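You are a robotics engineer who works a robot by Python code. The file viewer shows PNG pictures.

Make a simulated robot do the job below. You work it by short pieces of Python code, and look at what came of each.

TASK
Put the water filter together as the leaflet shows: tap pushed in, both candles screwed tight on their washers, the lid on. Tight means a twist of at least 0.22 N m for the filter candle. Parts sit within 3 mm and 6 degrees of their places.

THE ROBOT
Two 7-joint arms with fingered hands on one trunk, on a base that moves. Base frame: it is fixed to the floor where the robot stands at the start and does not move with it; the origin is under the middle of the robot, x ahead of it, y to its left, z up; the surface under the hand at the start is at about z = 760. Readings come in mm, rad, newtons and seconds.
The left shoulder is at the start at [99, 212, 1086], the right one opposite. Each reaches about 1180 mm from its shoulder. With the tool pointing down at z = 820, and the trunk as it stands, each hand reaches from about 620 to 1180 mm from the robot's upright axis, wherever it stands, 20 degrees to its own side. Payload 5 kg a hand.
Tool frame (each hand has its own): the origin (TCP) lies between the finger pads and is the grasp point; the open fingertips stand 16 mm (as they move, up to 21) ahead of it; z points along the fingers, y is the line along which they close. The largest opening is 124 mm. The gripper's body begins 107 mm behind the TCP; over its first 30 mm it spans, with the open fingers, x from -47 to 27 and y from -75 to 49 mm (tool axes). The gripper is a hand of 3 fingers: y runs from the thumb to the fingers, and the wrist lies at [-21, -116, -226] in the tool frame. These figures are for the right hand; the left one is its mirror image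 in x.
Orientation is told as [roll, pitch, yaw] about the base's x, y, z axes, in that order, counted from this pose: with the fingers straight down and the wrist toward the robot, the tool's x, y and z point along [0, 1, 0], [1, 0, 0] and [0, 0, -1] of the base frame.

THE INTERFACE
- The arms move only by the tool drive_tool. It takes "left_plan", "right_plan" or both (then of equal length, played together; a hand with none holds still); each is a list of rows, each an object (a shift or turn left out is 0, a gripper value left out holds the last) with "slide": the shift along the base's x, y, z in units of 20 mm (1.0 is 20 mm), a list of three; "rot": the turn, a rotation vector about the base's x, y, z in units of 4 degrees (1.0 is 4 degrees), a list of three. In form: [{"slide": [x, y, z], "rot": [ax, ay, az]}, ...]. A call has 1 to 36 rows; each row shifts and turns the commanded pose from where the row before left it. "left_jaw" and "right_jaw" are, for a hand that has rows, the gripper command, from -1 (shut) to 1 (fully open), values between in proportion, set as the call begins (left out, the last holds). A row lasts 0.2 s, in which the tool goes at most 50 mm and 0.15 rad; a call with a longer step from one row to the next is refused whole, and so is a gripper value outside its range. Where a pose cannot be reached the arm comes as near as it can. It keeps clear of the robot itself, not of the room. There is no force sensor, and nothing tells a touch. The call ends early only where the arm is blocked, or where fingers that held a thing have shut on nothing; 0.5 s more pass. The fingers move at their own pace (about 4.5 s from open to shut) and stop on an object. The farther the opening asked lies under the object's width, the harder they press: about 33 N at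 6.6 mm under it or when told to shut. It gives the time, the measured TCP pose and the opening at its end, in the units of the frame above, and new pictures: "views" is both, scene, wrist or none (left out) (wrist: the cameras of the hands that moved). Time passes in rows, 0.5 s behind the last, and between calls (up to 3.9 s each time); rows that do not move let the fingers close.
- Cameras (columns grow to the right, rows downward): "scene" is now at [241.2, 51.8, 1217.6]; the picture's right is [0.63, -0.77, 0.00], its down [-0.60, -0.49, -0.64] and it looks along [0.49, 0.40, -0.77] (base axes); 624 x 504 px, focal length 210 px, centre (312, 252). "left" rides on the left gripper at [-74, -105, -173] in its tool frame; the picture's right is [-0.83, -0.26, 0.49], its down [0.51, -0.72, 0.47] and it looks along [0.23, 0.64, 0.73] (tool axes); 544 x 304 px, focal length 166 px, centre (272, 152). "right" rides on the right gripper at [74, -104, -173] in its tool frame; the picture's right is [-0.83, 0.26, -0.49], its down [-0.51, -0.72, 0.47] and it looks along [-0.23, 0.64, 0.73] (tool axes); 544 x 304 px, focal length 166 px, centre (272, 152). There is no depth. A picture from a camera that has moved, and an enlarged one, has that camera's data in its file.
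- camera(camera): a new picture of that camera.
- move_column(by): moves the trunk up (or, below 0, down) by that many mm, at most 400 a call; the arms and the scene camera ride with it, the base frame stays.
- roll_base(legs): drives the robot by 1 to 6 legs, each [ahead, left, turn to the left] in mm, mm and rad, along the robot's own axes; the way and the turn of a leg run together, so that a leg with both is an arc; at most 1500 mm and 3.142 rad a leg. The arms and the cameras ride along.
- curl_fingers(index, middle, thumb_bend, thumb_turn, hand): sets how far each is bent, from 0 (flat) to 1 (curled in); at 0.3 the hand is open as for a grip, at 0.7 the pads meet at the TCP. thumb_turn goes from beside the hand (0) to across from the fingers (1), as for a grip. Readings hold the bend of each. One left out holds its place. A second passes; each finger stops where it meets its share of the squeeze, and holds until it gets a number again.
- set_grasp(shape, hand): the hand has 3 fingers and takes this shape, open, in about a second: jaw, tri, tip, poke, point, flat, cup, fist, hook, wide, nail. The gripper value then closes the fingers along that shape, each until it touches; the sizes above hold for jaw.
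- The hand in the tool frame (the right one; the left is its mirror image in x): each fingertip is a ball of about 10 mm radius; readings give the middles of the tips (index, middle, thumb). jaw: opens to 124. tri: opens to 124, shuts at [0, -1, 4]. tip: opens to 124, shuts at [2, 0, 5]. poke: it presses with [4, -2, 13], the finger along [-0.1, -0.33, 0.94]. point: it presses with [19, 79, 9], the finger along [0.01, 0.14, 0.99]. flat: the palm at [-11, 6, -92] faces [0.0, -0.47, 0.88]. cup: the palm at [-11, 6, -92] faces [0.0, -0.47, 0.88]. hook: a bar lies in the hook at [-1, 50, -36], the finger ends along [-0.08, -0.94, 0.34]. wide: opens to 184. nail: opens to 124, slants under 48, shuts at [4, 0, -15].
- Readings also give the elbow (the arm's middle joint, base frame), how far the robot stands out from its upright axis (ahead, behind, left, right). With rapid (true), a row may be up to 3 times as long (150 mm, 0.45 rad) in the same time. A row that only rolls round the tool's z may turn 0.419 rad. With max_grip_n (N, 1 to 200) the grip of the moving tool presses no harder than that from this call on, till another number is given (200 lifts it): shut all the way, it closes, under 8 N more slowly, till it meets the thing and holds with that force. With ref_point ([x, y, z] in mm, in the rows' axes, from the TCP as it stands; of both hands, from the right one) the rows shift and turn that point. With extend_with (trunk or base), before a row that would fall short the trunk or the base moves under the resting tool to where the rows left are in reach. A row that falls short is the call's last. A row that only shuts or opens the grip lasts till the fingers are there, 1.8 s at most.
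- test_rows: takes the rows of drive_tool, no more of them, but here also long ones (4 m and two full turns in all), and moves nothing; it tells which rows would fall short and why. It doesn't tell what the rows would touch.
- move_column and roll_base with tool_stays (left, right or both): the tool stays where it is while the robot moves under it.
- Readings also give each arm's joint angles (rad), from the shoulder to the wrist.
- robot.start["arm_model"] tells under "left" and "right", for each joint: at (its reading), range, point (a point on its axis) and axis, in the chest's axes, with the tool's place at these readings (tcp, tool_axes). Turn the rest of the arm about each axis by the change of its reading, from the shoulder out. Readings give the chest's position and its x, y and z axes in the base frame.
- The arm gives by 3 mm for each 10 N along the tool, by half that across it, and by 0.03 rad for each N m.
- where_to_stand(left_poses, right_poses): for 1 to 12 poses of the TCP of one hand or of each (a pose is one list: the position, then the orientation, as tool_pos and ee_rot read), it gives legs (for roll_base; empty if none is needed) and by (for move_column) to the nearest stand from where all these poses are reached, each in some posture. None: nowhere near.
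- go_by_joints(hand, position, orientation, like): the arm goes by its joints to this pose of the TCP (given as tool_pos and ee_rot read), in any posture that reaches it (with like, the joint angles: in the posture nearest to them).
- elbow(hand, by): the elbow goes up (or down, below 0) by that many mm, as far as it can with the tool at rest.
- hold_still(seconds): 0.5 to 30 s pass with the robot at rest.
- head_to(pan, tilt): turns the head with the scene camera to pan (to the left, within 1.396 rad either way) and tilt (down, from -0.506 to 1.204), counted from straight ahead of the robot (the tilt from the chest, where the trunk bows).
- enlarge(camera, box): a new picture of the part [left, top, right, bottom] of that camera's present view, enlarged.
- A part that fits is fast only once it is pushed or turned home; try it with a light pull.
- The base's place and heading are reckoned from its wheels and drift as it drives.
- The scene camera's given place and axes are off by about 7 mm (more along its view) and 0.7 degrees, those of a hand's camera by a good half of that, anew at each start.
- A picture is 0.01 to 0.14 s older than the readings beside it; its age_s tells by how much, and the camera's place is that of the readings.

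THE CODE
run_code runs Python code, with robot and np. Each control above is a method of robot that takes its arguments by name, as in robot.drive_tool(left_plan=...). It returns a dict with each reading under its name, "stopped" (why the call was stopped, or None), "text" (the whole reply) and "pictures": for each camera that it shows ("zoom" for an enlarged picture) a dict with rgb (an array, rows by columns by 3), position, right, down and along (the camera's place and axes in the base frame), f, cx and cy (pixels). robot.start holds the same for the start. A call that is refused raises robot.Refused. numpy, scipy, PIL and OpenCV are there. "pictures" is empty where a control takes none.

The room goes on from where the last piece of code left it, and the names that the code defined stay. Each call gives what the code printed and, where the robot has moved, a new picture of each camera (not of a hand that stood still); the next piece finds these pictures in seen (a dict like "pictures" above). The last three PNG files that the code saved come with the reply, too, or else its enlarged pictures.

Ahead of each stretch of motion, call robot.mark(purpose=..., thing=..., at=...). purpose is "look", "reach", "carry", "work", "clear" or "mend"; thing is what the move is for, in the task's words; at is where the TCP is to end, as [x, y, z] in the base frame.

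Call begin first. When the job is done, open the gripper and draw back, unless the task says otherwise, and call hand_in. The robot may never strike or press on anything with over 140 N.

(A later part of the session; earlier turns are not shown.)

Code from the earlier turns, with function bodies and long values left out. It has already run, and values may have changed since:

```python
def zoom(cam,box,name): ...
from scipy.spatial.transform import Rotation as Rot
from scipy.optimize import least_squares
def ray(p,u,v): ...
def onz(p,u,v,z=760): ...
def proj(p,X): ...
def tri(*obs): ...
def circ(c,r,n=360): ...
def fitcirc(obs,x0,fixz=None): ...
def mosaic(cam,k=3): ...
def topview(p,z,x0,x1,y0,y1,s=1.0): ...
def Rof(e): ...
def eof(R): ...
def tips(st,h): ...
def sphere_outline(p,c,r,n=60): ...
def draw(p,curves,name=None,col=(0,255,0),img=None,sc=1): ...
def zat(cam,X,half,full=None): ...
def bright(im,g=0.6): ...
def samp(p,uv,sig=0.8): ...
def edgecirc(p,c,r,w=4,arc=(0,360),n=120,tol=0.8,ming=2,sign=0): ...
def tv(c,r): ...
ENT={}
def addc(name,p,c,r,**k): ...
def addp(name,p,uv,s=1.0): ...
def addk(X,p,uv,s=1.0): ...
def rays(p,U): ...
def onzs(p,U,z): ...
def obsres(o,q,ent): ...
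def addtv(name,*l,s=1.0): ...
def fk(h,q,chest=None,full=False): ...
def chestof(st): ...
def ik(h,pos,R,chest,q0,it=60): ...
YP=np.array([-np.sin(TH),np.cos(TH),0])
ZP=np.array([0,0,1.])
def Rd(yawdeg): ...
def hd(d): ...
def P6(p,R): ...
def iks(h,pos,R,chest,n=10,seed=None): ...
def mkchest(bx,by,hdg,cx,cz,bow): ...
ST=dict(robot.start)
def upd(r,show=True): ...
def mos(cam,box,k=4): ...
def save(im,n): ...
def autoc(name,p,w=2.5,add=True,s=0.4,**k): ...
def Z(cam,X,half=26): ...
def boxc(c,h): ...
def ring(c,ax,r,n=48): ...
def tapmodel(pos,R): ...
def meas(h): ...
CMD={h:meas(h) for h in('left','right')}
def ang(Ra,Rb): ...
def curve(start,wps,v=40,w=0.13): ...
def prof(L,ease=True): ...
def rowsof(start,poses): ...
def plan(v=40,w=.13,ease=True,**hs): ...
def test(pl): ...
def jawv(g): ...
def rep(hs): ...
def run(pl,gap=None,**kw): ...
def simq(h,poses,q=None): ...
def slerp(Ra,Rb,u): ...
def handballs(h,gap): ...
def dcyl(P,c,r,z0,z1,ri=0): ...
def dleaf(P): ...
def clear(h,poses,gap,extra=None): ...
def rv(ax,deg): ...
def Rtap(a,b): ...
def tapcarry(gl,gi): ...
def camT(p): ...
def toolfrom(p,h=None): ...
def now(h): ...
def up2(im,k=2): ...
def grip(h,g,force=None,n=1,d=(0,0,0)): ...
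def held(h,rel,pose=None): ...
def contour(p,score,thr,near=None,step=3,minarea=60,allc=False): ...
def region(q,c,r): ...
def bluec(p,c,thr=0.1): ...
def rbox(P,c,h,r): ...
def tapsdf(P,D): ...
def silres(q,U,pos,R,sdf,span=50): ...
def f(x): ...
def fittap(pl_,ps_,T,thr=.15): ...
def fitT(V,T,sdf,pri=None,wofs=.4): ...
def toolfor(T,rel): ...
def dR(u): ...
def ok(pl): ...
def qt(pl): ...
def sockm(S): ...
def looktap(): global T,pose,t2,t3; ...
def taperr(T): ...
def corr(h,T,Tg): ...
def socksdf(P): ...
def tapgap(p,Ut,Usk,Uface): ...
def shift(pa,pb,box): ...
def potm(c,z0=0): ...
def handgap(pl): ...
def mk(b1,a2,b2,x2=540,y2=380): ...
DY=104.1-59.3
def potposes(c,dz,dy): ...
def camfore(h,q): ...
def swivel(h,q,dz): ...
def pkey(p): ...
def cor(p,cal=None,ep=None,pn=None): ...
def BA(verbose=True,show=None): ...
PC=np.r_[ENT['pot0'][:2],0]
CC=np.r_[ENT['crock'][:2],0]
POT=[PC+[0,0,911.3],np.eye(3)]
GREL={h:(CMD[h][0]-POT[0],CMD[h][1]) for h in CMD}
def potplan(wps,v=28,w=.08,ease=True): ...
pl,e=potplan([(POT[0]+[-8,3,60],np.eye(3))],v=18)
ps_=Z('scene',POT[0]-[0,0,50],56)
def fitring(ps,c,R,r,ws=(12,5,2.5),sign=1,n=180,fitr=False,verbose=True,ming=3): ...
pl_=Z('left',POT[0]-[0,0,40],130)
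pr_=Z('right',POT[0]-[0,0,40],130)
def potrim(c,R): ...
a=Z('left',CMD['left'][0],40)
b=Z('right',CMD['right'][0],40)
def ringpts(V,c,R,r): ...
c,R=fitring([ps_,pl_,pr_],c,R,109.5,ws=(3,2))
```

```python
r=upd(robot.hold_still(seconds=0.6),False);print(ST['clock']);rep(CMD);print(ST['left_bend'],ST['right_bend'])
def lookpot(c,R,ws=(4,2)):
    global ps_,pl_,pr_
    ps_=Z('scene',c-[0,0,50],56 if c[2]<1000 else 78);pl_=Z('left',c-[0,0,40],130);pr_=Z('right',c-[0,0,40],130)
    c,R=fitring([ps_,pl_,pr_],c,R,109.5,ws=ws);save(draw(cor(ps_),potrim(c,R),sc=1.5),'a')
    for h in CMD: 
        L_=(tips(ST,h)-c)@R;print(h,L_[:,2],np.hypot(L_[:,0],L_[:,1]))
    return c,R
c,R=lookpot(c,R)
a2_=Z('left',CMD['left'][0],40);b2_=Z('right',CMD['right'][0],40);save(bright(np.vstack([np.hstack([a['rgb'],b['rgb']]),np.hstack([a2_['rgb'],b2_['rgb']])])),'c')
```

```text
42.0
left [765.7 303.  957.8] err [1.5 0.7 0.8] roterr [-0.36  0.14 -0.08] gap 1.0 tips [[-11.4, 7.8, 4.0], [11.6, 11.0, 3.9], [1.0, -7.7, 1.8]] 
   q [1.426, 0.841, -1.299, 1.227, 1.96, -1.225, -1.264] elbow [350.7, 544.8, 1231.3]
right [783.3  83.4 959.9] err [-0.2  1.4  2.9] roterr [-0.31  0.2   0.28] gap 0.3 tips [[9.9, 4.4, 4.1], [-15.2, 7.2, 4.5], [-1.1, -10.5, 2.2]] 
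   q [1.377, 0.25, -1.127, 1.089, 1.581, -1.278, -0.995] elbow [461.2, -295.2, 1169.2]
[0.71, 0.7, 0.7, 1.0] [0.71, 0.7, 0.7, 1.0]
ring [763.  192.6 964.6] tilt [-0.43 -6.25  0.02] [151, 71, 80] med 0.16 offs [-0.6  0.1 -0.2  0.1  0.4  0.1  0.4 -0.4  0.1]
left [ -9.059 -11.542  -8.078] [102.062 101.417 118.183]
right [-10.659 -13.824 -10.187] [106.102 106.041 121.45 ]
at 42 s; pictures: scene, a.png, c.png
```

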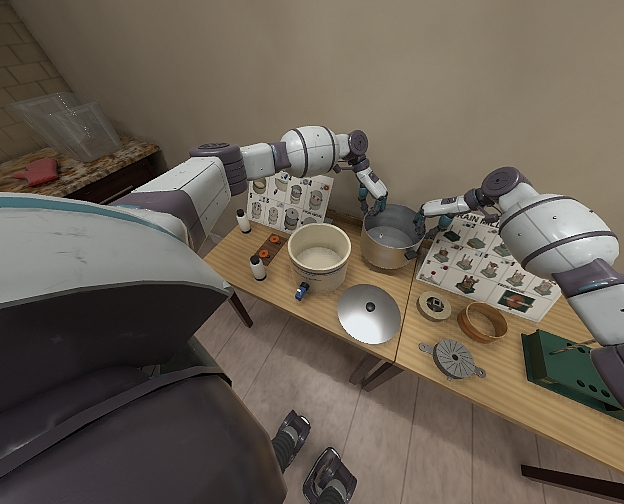

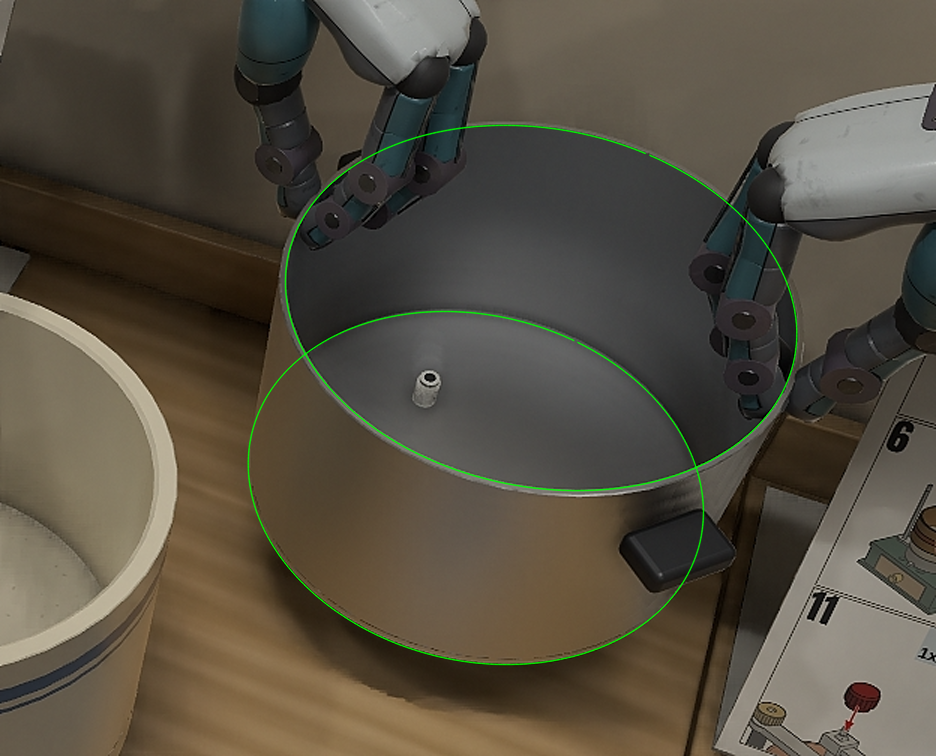

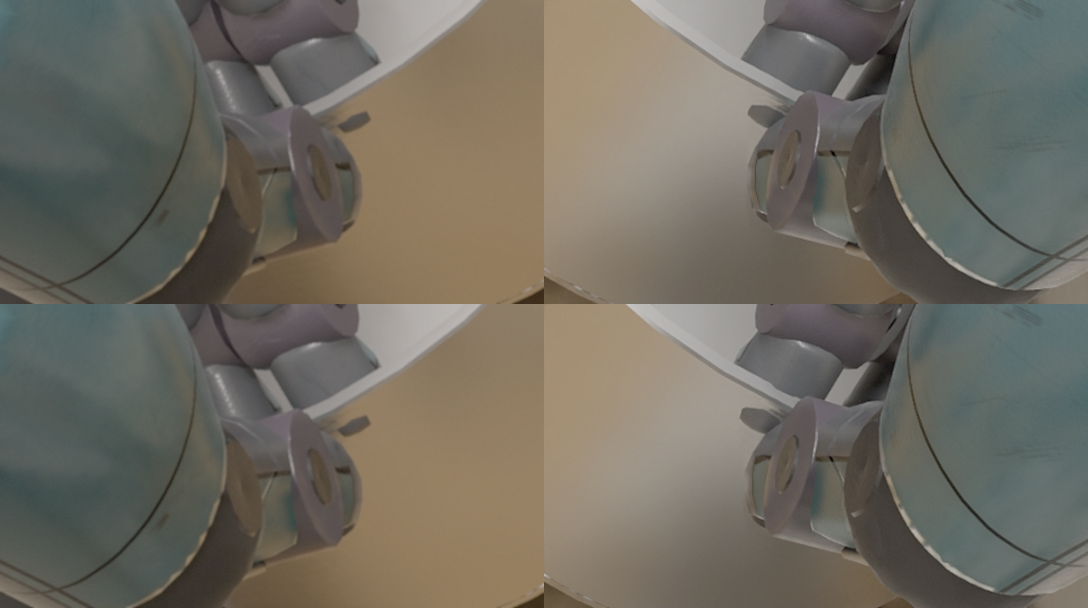

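```python
g1=Z('scene',CMD['left'][0]+[0,0,15],18);g2=Z('scene',CMD['right'][0]+[0,0,15],20);save(bright(np.hstack([g1['rgb'],g2['rgb']])),'a')
g3=Z('right',CMD['left'][0]+[0,0,15],32);g4=Z('left',CMD['right'][0]+[0,0,15],32)
save(bright(np.vstack([draw(cor(g3),[sphere_outline(cor(g3),c_,9.5) for c_ in tips(ST,'left')],sc=2),draw(cor(g4),[sphere_outline(cor(g4),c_,9.5) for c_ in tips(ST,'right')],sc=2)])),'b')
save(bright(np.vstack([draw(cor(a2_),[sphere_outline(cor(a2_),c_,9.5) for c_ in tips(ST,'left')],sc=2),draw(cor(b2_),[sphere_outline(cor(b2_),c_,9.5) for c_ in tips(ST,'right')],sc=2)])),'c')
```

```text
at 42 s; pictures: a.png, b.png, c.png
```

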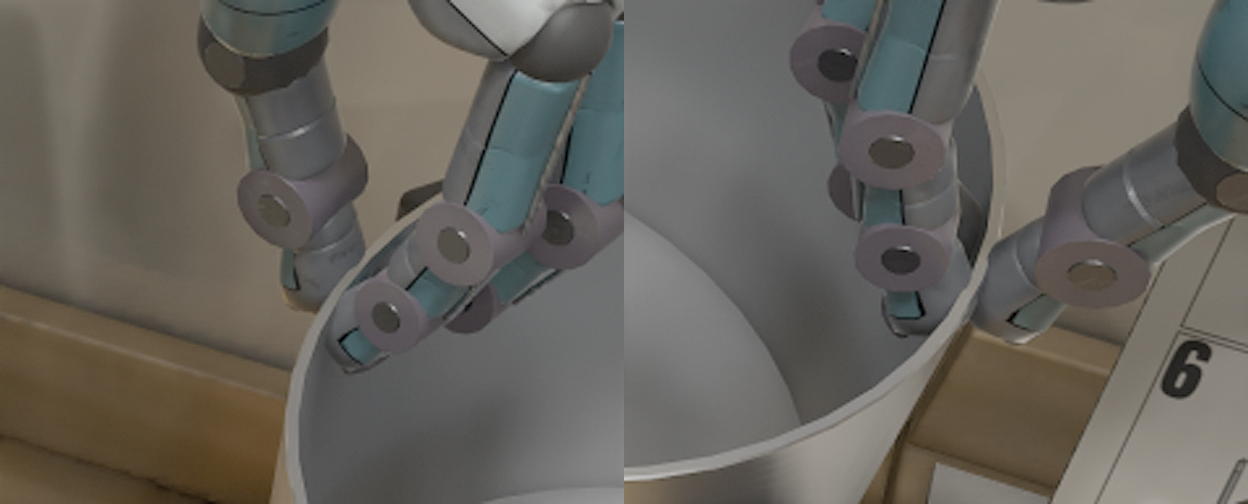

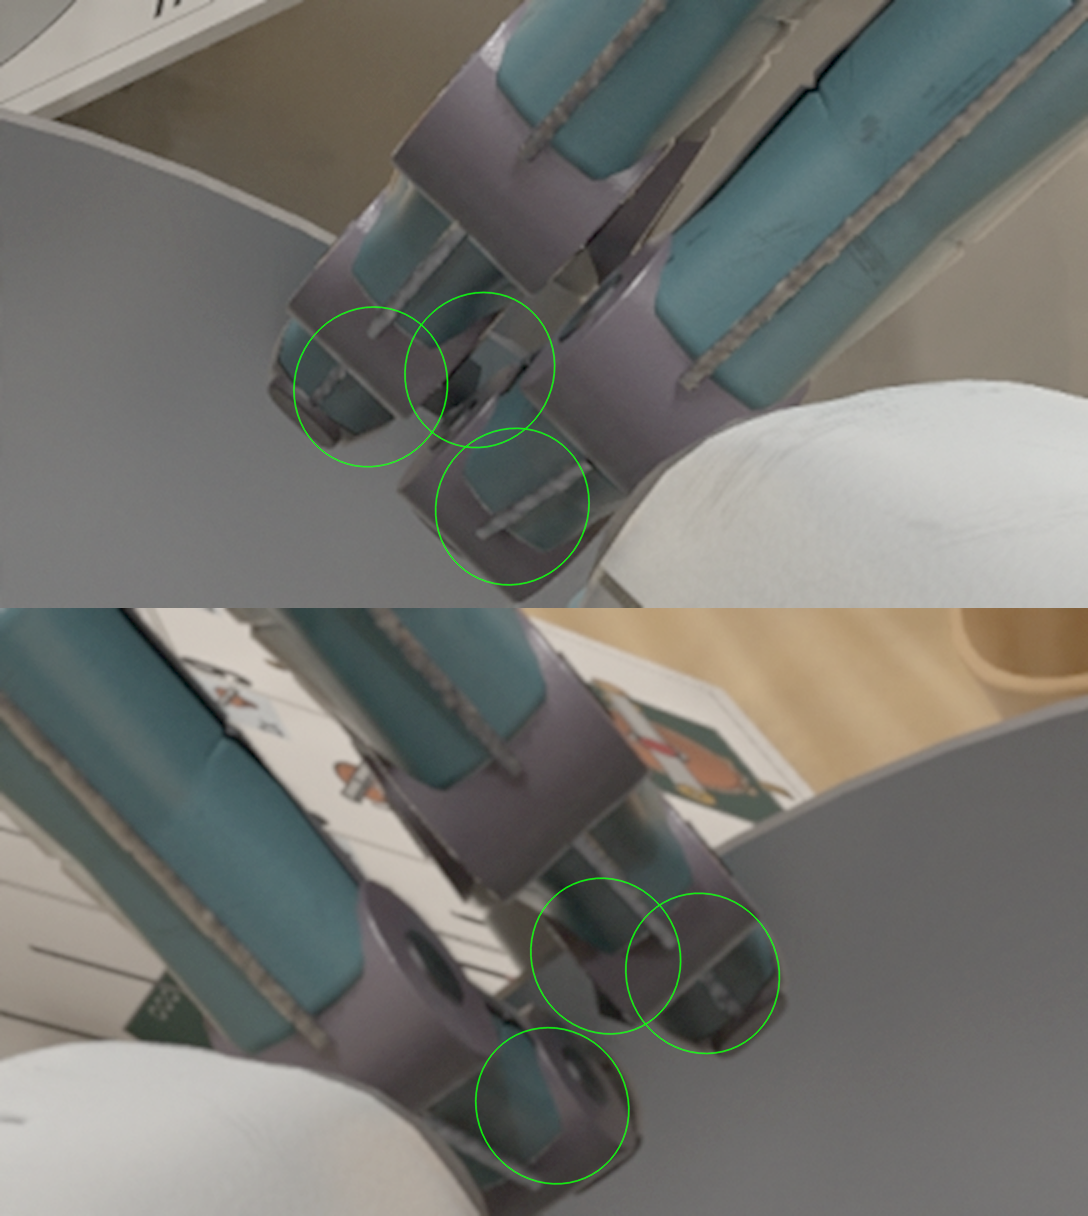

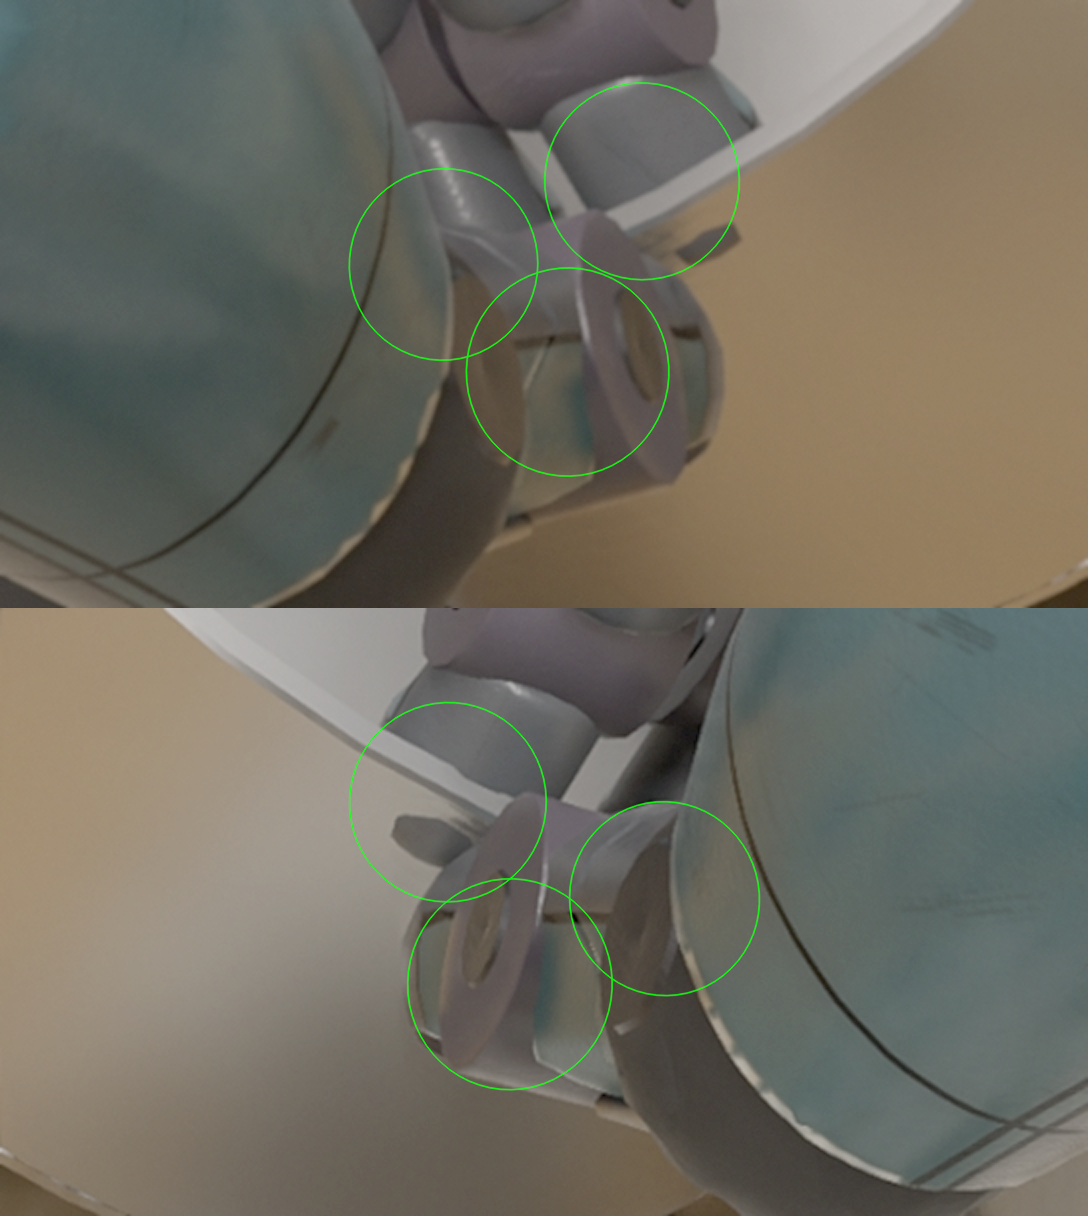

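```python
robot.mark(purpose='mend',thing='upper pot',at=[float(v) for v in CMD['left'][0]+[2,0,-53]])
pl,e=potplan([(POT[0]+[-6,0,-38],np.eye(3)),(POT[0]+[4,0,-53],np.eye(3))],v=9);r=run(pl);POT[:]=e
c,R=lookpot(np.array([768,192,911.5]),rv([0,1,0],-.5),ws=(7,4,2))
```

```text
["left joints allow a turn about the tool's z of: [1.92, -3.84]", "right joints allow a turn about the tool's z of: [3.665, -0.698]"]
t 44.2 chest [10.5, 1.3, 1356.4]
left [767.1 303.1 907. ] err [-1.1  0.8  3. ] roterr [-0.43  0.31 -0.03] gap 1.0 tips [[-12.0, 6.9, 4.2], [11.6, 11.0, 3.9], [-0.4, -8.2, 1.9]] 
   q [1.379, 0.803, -1.309, 1.157, 1.963, -1.192, -1.326] elbow [358.5, 532.0, 1208.9]
right [787.2  82.  908.3] err [-0.3  0.   4.3] roterr [-0.21  0.44 -0.  ] gap 0.3 tips [[9.9, 4.4, 4.1], [-12.8, 8.0, 5.3], [0.3, -10.2, 3.3]] 
   q [1.33, 0.218, -1.126, 1.005, 1.566, -1.244, -1.068] elbow [455.8, -284.2, 1148.0]
ring [766.7 192.2 914.6] tilt [-0.17 -2.04  0.  ] [143, 51, 85] med 0.17 offs [-0.   0.7 -0.3  0.  -1.6  0.7 -0.   0.3 -0.3]
left [-10.926 -11.595  -9.119] [103.642 101.758 119.084]
right [-10.969 -13.138 -10.63 ] [107.088 106.047 122.113]
at 44 s; pictures: scene, right, left, a.png
```

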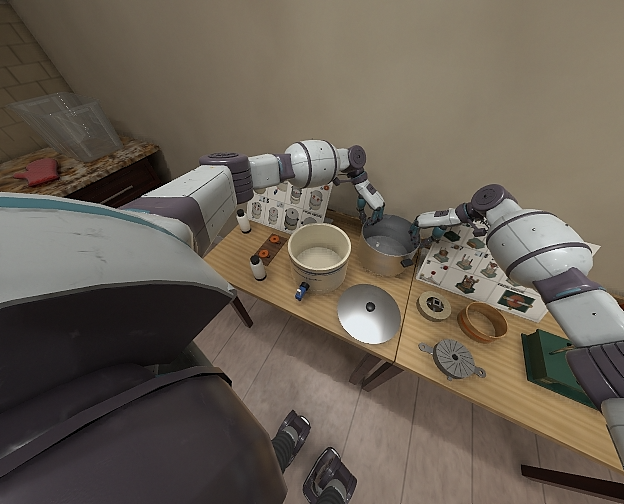

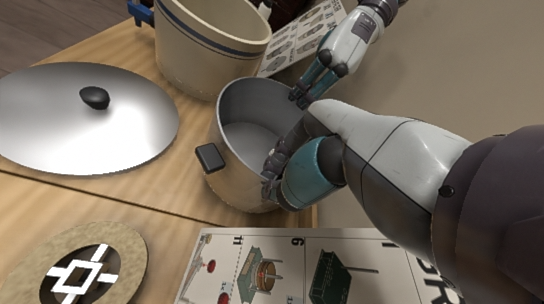

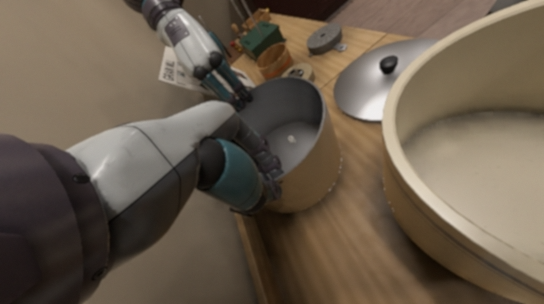

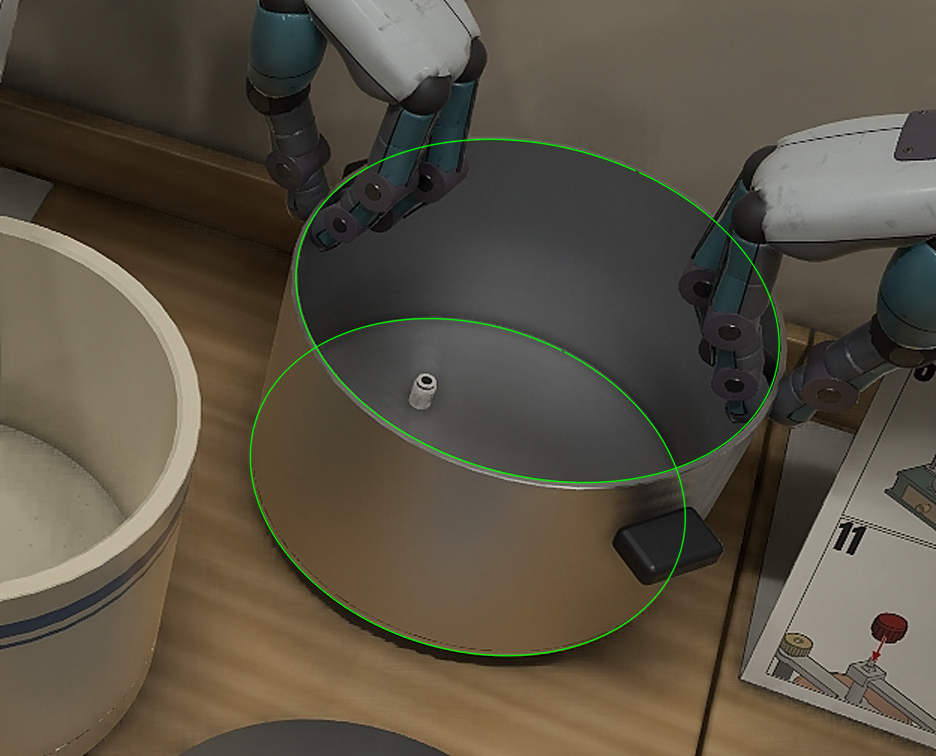

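```python
pl,e=potplan([(POT[0]+[5,0,-2.5],np.eye(3))],v=3,ease=False);r=run(pl);POT[:]=e
r=run({h:[CMD[h]] for h in CMD},gap={'left':20,'right':20})
c,R=lookpot(np.array([772,192,911.3]),np.eye(3),ws=(5,2))
pq=cor(ps_);st_=Z('scene',c+49*hd(59.3)-[0,0,115],16);save(st_,'b')
```

```text
["left joints allow a turn about the tool's z of: [1.745, -4.014]", "right joints allow a turn about the tool's z of: [3.665, -0.698]"]
t 45.0 chest [10.4, 1.3, 1356.3]
left [772.3 302.9 904.9] err [-0.9  0.6  3.4] roterr [-0.36  0.2  -0.37] gap 0.9 tips [[-11.2, 6.5, 4.0], [16.4, 9.6, 4.2], [-0.3, -7.9, 2.9]] 
   q [1.379, 0.789, -1.307, 1.134, 1.963, -1.197, -1.339] elbow [361.7, 526.2, 1212.0]
right [791.5  82.5 905.4] err [-1.   0.5  3.9] roterr [-0.22  0.56  0.11] gap 0.3 tips [[10.0, 5.4, 4.0], [-12.8, 8.0, 5.3], [0.8, -9.7, 3.2]] 
   q [1.333, 0.204, -1.124, 0.972, 1.567, -1.246, -1.089] elbow [457.5, -278.1, 1149.5]
["left joints allow a turn about the tool's z of: [1.745, -4.014]", "right joints allow a turn about the tool's z of: [3.665, -0.698]"]
t 47.5 chest [8.9, -0.1, 1356.4]
left [772.1 303.3 903.1] err [-1.1  1.   1.6] roterr [-0.39 -0.09  0.03] gap 20.3 tips [[-11.3, 20.2, 5.3], [12.2, 20.2, 5.0], [0.7, -20.8, 3.8]] 
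   q [1.375, 0.789, -1.306, 1.133, 1.96, -1.192, -1.339] elbow [363.0, 525.7, 1208.9]
right [791.8  82.4 905.8] err [-0.7  0.4  4.3] roterr [-0.36  0.14 -0.06] gap 22.0 tips [[7.9, 19.5, 5.4], [-15.9, 20.4, 4.0], [0.4, -21.4, 2.7]] 
   q [1.332, 0.206, -1.124, 0.977, 1.562, -1.241, -1.084] elbow [457.6, -275.6, 1151.7]
ring [771.1 191.3 909.2] tilt [-0.03 -0.11 -0.  ] [73, 69, 72] med 0.21 offs [-0.1 -0.2 -1.6 -0.2  1.2  0.8  0.4 -0.7  0.2]
left [-11.233 -10.954 -10.005] [ 91.255  94.109 132.762]
right [-8.976 -7.696 -6.092] [ 90.863  93.896 132.131]
at 47 s; pictures: scene, right, left, a.png, b.png
```

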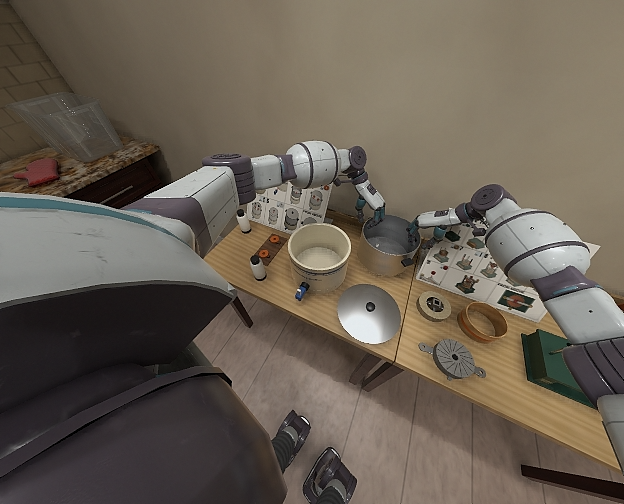

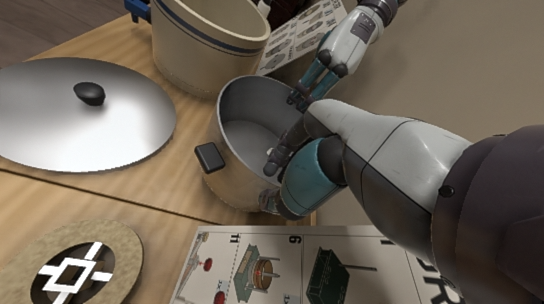

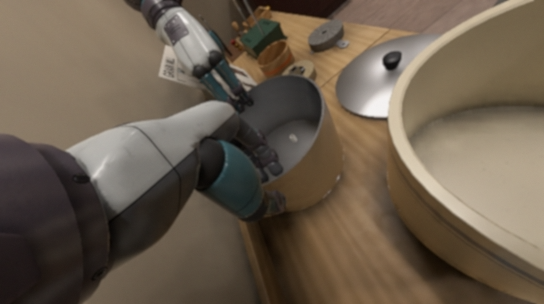

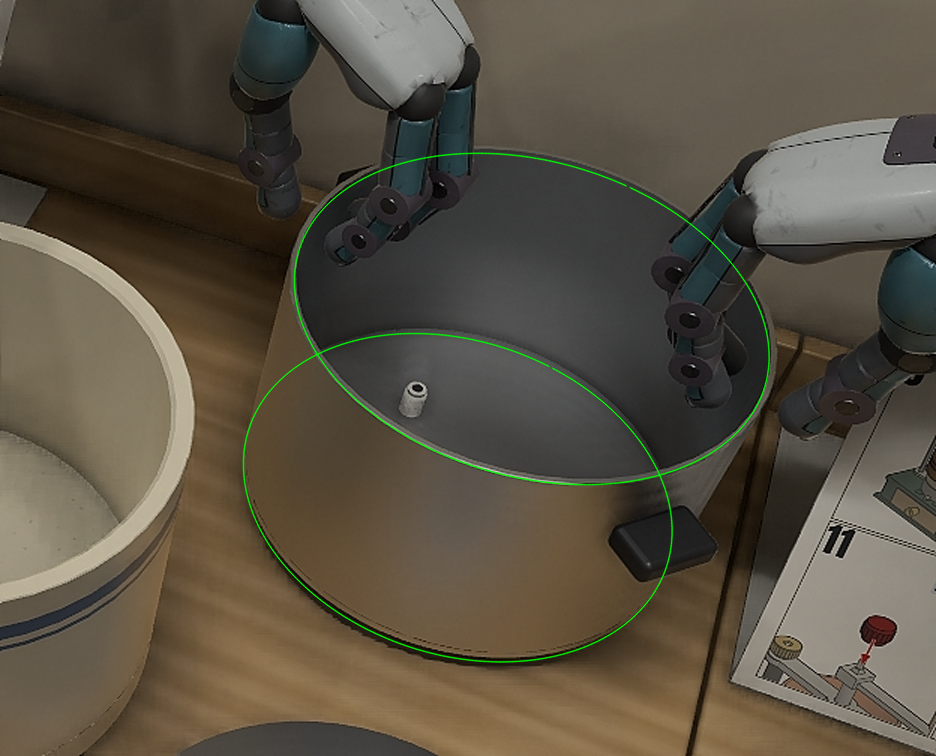

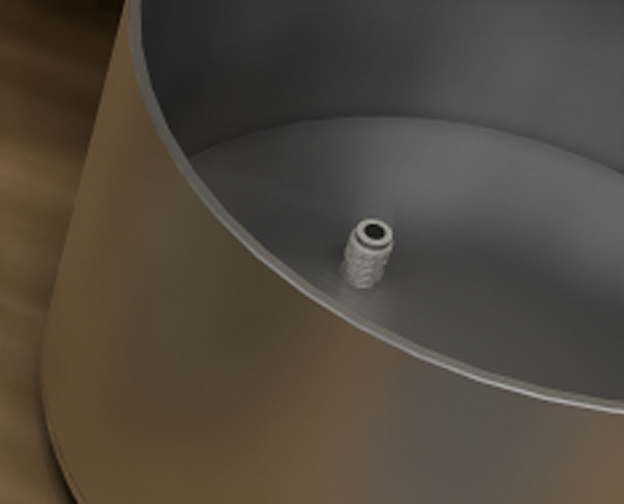

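```python
U,x,sd=edgecirc(cor(ps_),[771,191.5,911.3],109.5,w=2,sign=1);print(x);s1=onz(cor(st_),374,231,796.3);PY=np.degrees(np.arctan2(s1[1]-x[1],s1[0]-x[0]));print(s1,PY,np.hypot(*(s1[:2]-x[:2])))
PC=np.array([770.7,191.5,0]);A0=104.3;RR=111.3
pp=potposes(PC,-17,0);pp['right']=(pp['right'][0]-[0,0,1.5],pp['right'][1])
pl=plan(v=10,w=.06,**{h:[pp[h]] for h in pp});clear('right',pl['right'],20);clear('left',pl['left'],20)
fut=[potposes(PC,175,10),potposes((PC+CC)/2,180,28),potposes(CC,170,DY),potposes(CC,140,DY)]
tq=qt({h:pl[h]+[f_[h] for f_ in fut] for h in pl});print(tq)
if 'every' in tq:
    robot.mark(purpose='mend',thing='upper pot',at=[float(v) for v in pp['left'][0]])
    r=run(pl);r=run({h:[CMD[h]]*3 for h in CMD},gap={'left':0,'right':0},max_grip_n=200)
    c,R=lookpot(np.array([771,191.5,911.3]),np.eye(3),ws=(3,2))
```

```text
[772.328 191.678 109.406]
[797.635 234.562 796.3  ] 59.454691639024304 49.79425915237339
right clearance {'pot': (2, 'row', 5, 'ball', 2), 'leaf': (6, 'row', 5, 'ball', 3)}
left clearance {'pot': (3, 'row', 5, 'ball', 0), 'wall': (40, 'row', 0, 'ball', 16)}
every row is in reach
["left joints allow a turn about the tool's z of: [2.094, -3.665]", "right joints allow a turn about the tool's z of: [3.665, -0.349]"]
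t 49.1 chest [8.7, -0.2, 1356.8]
left [741.9 299.4 880.3] err [-1.3  0.   0.3] roterr [-0.15 -0.1   0.01] gap 20.3 tips [[-11.3, 20.2, 5.3], [11.5, 18.9, 5.2], [0.7, -20.8, 3.8]] 
   q [1.326, 0.88, -1.339, 1.302, 1.915, -1.007, -1.141] elbow [330.0, 557.2, 1207.3]
right [798.6  84.5 881.7] err [0.4 0.9 3.2] roterr [-0.01  0.29 -0.19] gap 22.0 tips [[7.9, 19.5, 5.4], [-15.9, 20.4, 4.0], [0.4, -21.4, 2.7]] 
   q [1.344, 0.124, -1.115, 0.791, 1.611, -1.325, -1.337] elbow [468.3, -236.9, 1154.1]
["left joints allow a turn about the tool's z of: [2.094, -3.665]", "right joints allow a turn about the tool's z of: [3.665, -0.349]"]
t 51.1 chest [9.1, -0.0, 1356.7]
left [742.2 299.1 880. ] err [-1.  -0.3  0. ] roterr [-0.25 -0.18 -0.27] gap 0.0 tips [[-12.2, 7.9, 4.2], [18.8, 8.0, 4.5], [1.2, -6.9, 3.2]] 
   q [1.326, 0.878, -1.337, 1.3, 1.916, -1.011, -1.148] elbow [326.8, 558.9, 1207.4]
right [797.7  84.7 880.9] err [-0.5  1.1  2.4] roterr [ 0.1   0.32 -0.19] gap 0.2 tips [[6.7, 5.9, 4.6], [-16.6, 6.2, 5.4], [0.0, -10.2, 2.9]] 
   q [1.344, 0.124, -1.114, 0.789, 1.611, -1.325, -1.339] elbow [462.4, -237.9, 1151.4]
ring [773.3 191.6 911.1] tilt [-0.06 -0.01  0.  ] [149, 63, 76] med 0.17 offs [-0.9 -0.5  0.2  0.5 -0.   0.   0.2  0.5 -0.3]
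left [-35.131 -35.364 -34.16 ] [105.251 104.916 118.821]
right [-34.816 -35.728 -33.215] [104.038 104.307 119.77 ]
at 51 s; pictures: scene, right, left, a.png
```

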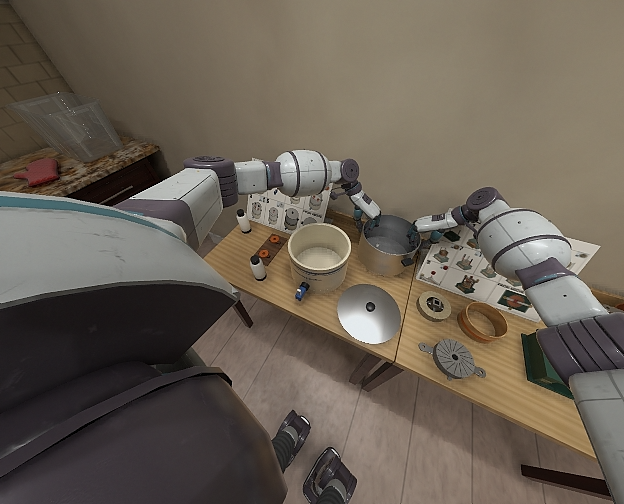

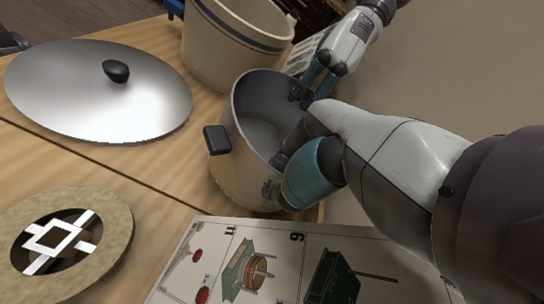

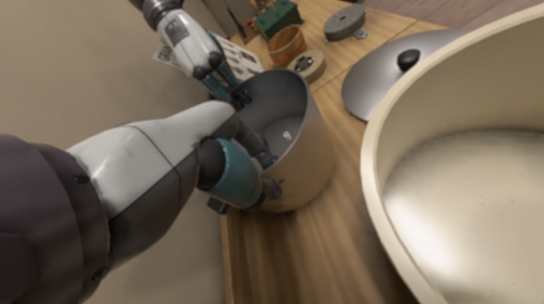

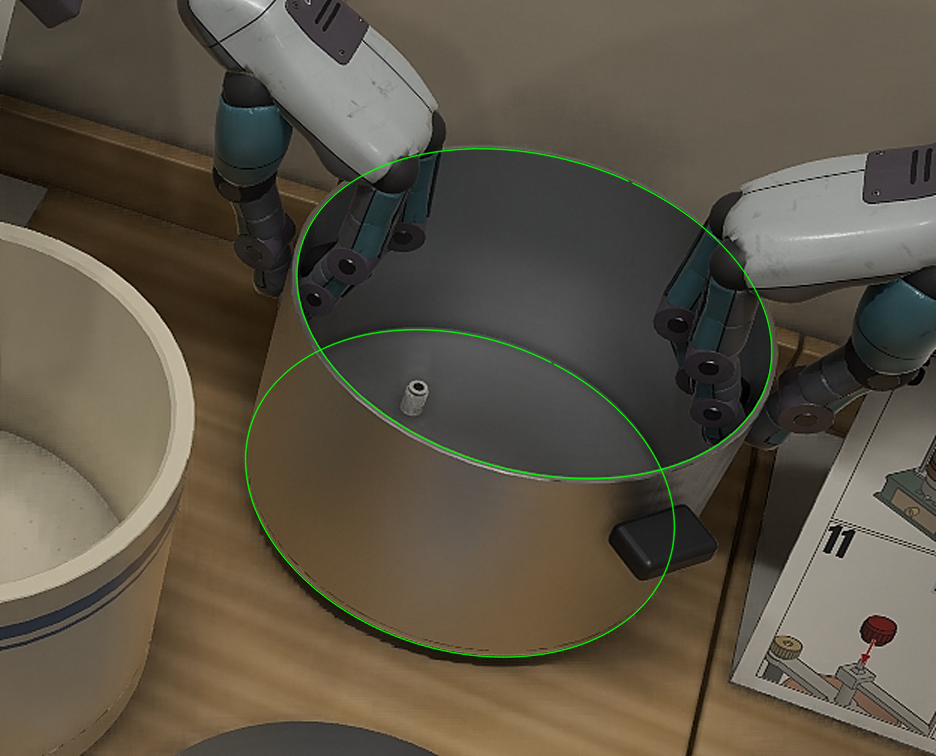

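```python
POT=[np.array([772.5,191.6,911.2]),np.eye(3)];GREL={h:(CMD[h][0]-POT[0],CMD[h][1]) for h in CMD}
robot.mark(purpose='carry',thing='upper pot',at=[float(v) for v in potposes(CC,143,DY)['left'][0]])
pl,e=potplan([(POT[0]+[-4,3,65],np.eye(3))],v=16);r=run(pl);POT[:]=e
c,R=lookpot(POT[0]-[0,0,1],np.eye(3),ws=(6,3,2));print(POT[0])
```

```text
["left joints allow a turn about the tool's z of: [2.094, -3.665]", "right joints allow a turn about the tool's z of: [3.84, -0.524]"]
t 52.7 chest [10.2, -0.2, 1355.7]
left [739.6 300.5 947.3] err [ 0.4 -1.9  2.3] roterr [-0.23 -0.24  0.41] gap 0.0 tips [[-15.9, 8.4, 4.4], [12.4, 9.0, 4.3], [-2.1, -6.8, 3.6]] 
   q [1.405, 0.935, -1.337, 1.391, 1.915, -1.056, -1.059] elbow [317.7, 576.4, 1239.3]
right [793.6  87.  946.3] err [-0.6  0.4  2.8] roterr [-0.15  0.14 -0.08] gap 0.2 tips [[6.7, 5.9, 4.6], [-16.6, 6.2, 5.4], [0.0, -10.2, 2.9]] 
   q [1.398, 0.173, -1.124, 0.923, 1.632, -1.361, -1.223] elbow [470.3, -263.0, 1176.1]
ring [769.2 194.7 977.6] tilt [-0.04  0.66  0.  ] [101, 62, 64] med 0.16 offs [-0.6 -0.5  0.9  0.5 -0.4 -0.   0.1  1.4 -0.9]
left [-35.139 -34.631 -34.252] [102.787 101.33  116.584]
right [-35.784 -36.392 -33.962] [105.    105.264 120.719]
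[768.5 194.6 976.2]
at 53 s; pictures: scene, right, left, a.png
```

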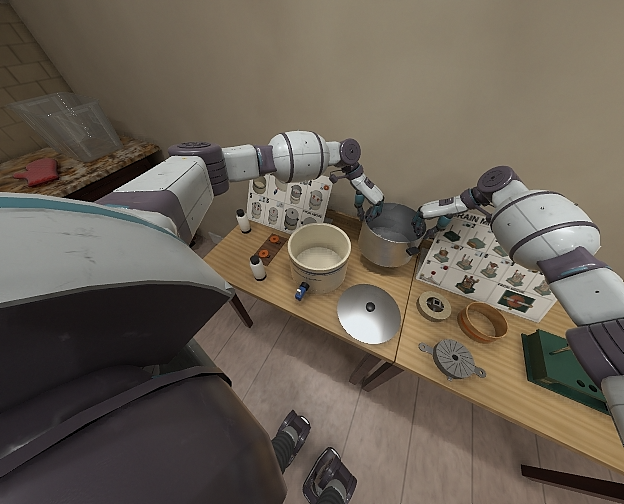

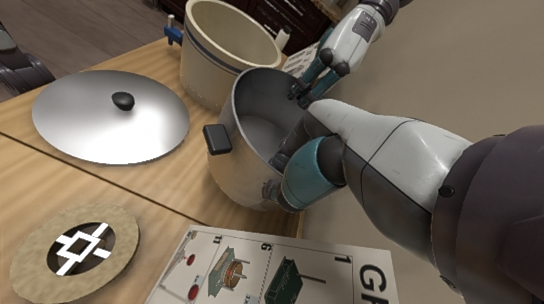

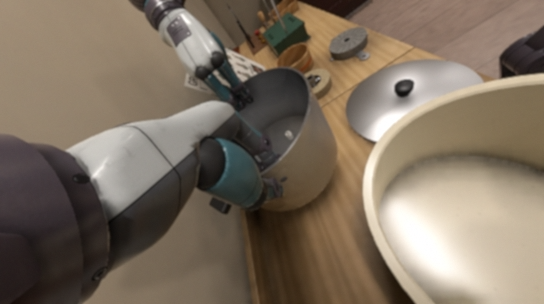

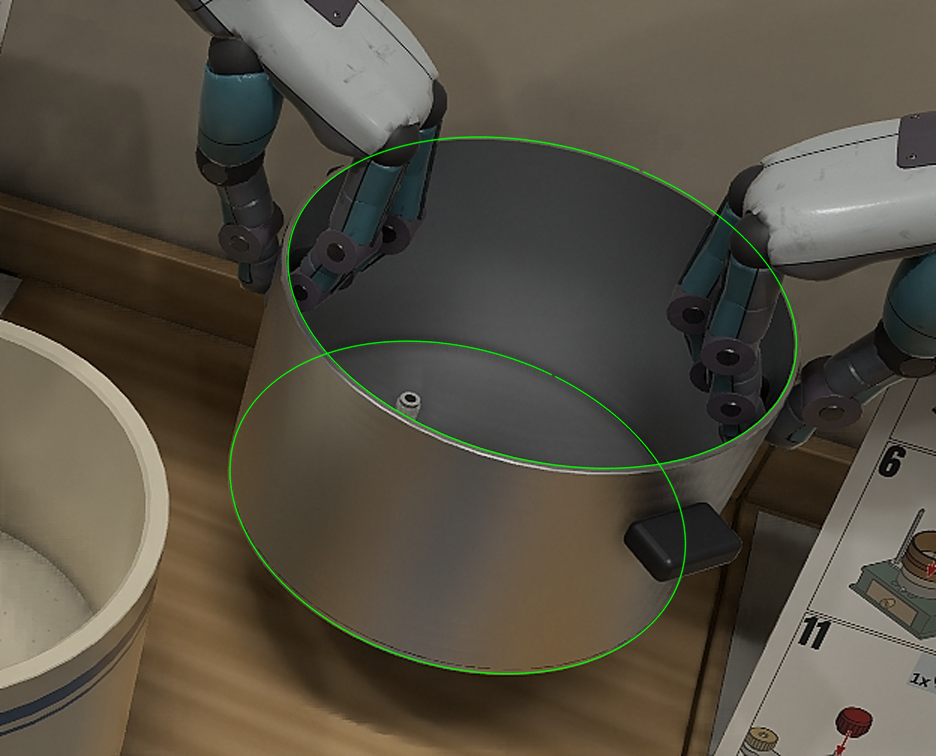

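```python
DY=104.1-59.4;u_=(CC-PC)
wps=[(PC+.13*u_+[0,0,1085],rv(ZP,8)),(PC+.5*u_+[0,0,1108],rv(ZP,26)),(CC+[0,0,1092],rv(ZP,DY))]
pl,e=potplan(wps,v=26,w=.07)
at,L=curve(tuple(POT),wps);print([(round(np.linalg.norm(at(u)[0][:2]-CC[:2])-228),round(at(u)[0][2]-150-930.7)) for u in np.linspace(0,1,14)],len(pl['left']))
tq=qt(pl);print(tq)
if 'every' in tq:
    r=run(pl);POT[:]=e;print(camfore('left',ST['left_joint angles']),camfore('right',ST['right_joint angles']))
    c,R=lookpot(POT[0],np.eye(3),ws=(6,3,2));print(POT[0])
```

```text
[(63, -104), (62, -75), (56, -47), (46, -20), (29, 4), (3, 15), (-26, 22), (-55, 26), (-84, 27), (-113, 27), (-142, 26), (-171, 23), (-200, 18), (-228, 11)] 17
every row is in reach
["left joints allow a turn about the tool's z of: [3.316, -0.698]", "right joints allow a turn about the tool's z of: [4.189, -0.698]"]
t 56.6 chest [9.7, -0.2, 1356.1]
left [ 434.6  418.9 1060.8] err [ 0.5 -0.3  0. ] roterr [-0.03 -0.38  0.23] gap 0.0 tips [[-13.9, 7.9, 3.8], [12.4, 9.0, 4.3], [-1.4, -7.0, 2.7]] 
   q [1.433, 1.813, -1.431, 2.328, 1.484, -0.698, -0.007] elbow [-45.0, 685.1, 1385.2]
right [ 623.8  305.8 1060.5] err [-1.1  1.3  1.2] roterr [-0.37  0.16  0.14] gap 0.2 tips [[7.4, 5.3, 5.1], [-16.7, 6.3, 4.6], [-1.1, -10.1, 2.9]] 
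   q [1.672, -0.15, -1.494, 0.925, 2.054, -1.552, -1.539] elbow [492.9, -107.8, 1292.0]
(-23, 107, array([ -44.,  685., 1385.])) (95, 55, array([ 493., -105., 1293.]))
ring [ 528.6  363.4 1092.2] tilt [ 0.42  0.21 -0.  ] [63, 66, 72] med 0.23 offs [-0.5  1.1 -0.7  0.8 -0.6  0.3 -0.2 -0.2  0.4]
left [-35.832 -36.355 -34.943] [101.996 100.555 115.893]
right [-35.978 -35.76  -33.752] [106.573 106.439 121.636]
[ 530.715  363.204 1092.   ]
at 57 s; pictures: scene, right, left, a.png
```

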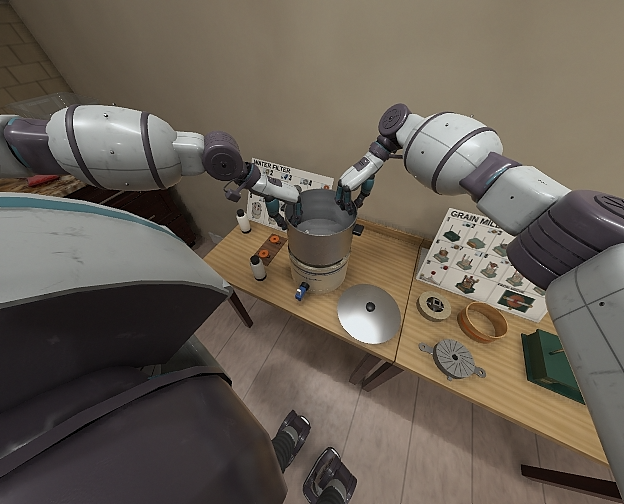

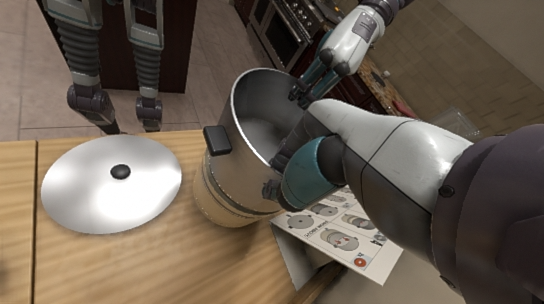

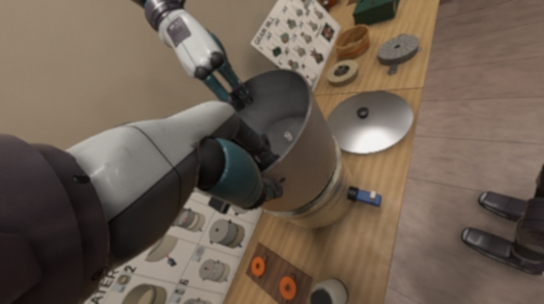

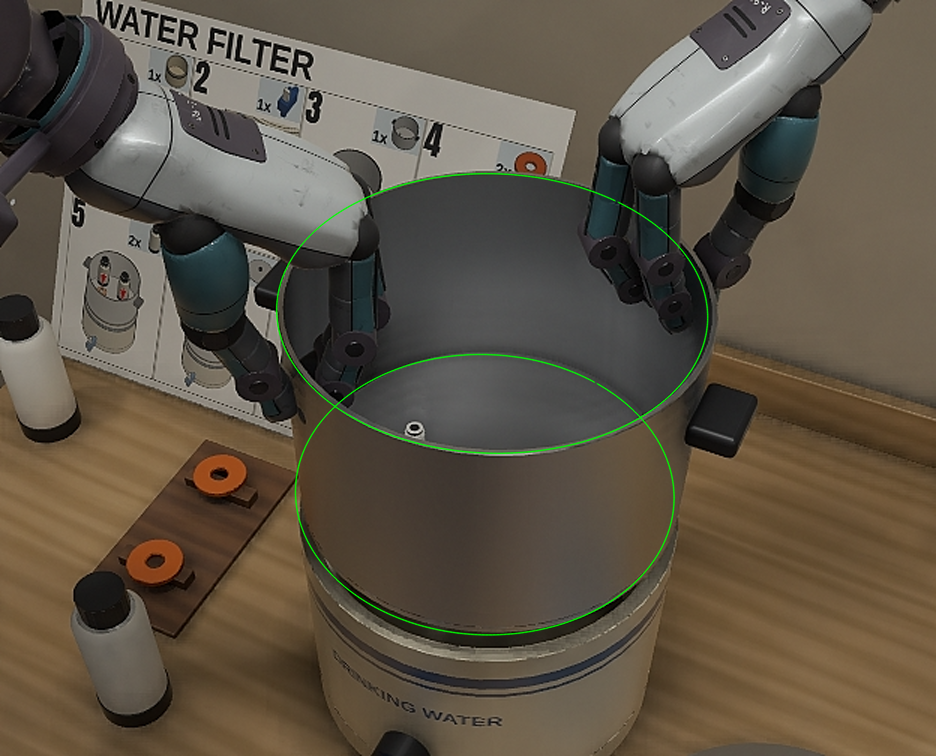

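```python
c,R=fitring([ps_,pl_,pr_],POT[0],np.eye(3),109.5,ws=(2,1.5))
js=Z('scene',CC+[0,0,915],36);jl=Z('left',CC+[0,0,935],85);jr=Z('right',CC+[0,0,935],85)
def ov(p,sc):
    im=draw(cor(p),[circ(ENT['crock'][:3],115.3)],sc=sc);return bright(draw(cor(p),[circ([0,0,-139],112.3)@R.T+c],img=im,col=(255,0,0),sc=sc),.7)
save(ov(js,1.7),'a');save(np.vstack([ov(jl,2),ov(jr,2)]),'b')
sL=onz(cor(ps_),414.5/1.5,427.5/1.5,c[2]-115);print(sL,np.degrees(np.arctan2(*(sL-c)[[1,0]])),np.linalg.norm((sL-c)[:2]))
sz=Z('left',c-49*YP-[0,0,115],24);save(draw(cor(sz),[c-49*YP-[0,0,115]]),'c')
```

```text
ring [ 528.4  363.  1093.2] tilt [ 0.02  0.03 -0.  ] [77, 40, 75] med 0.2 offs [ 1.   1.8 -2.2  0.1 -1.   0.3 -1.7 -0.2  0.8]
[517.866 409.979 978.151] 102.6210377539108 48.1764314631411
at 57 s; pictures: a.png, b.png, c.png
```

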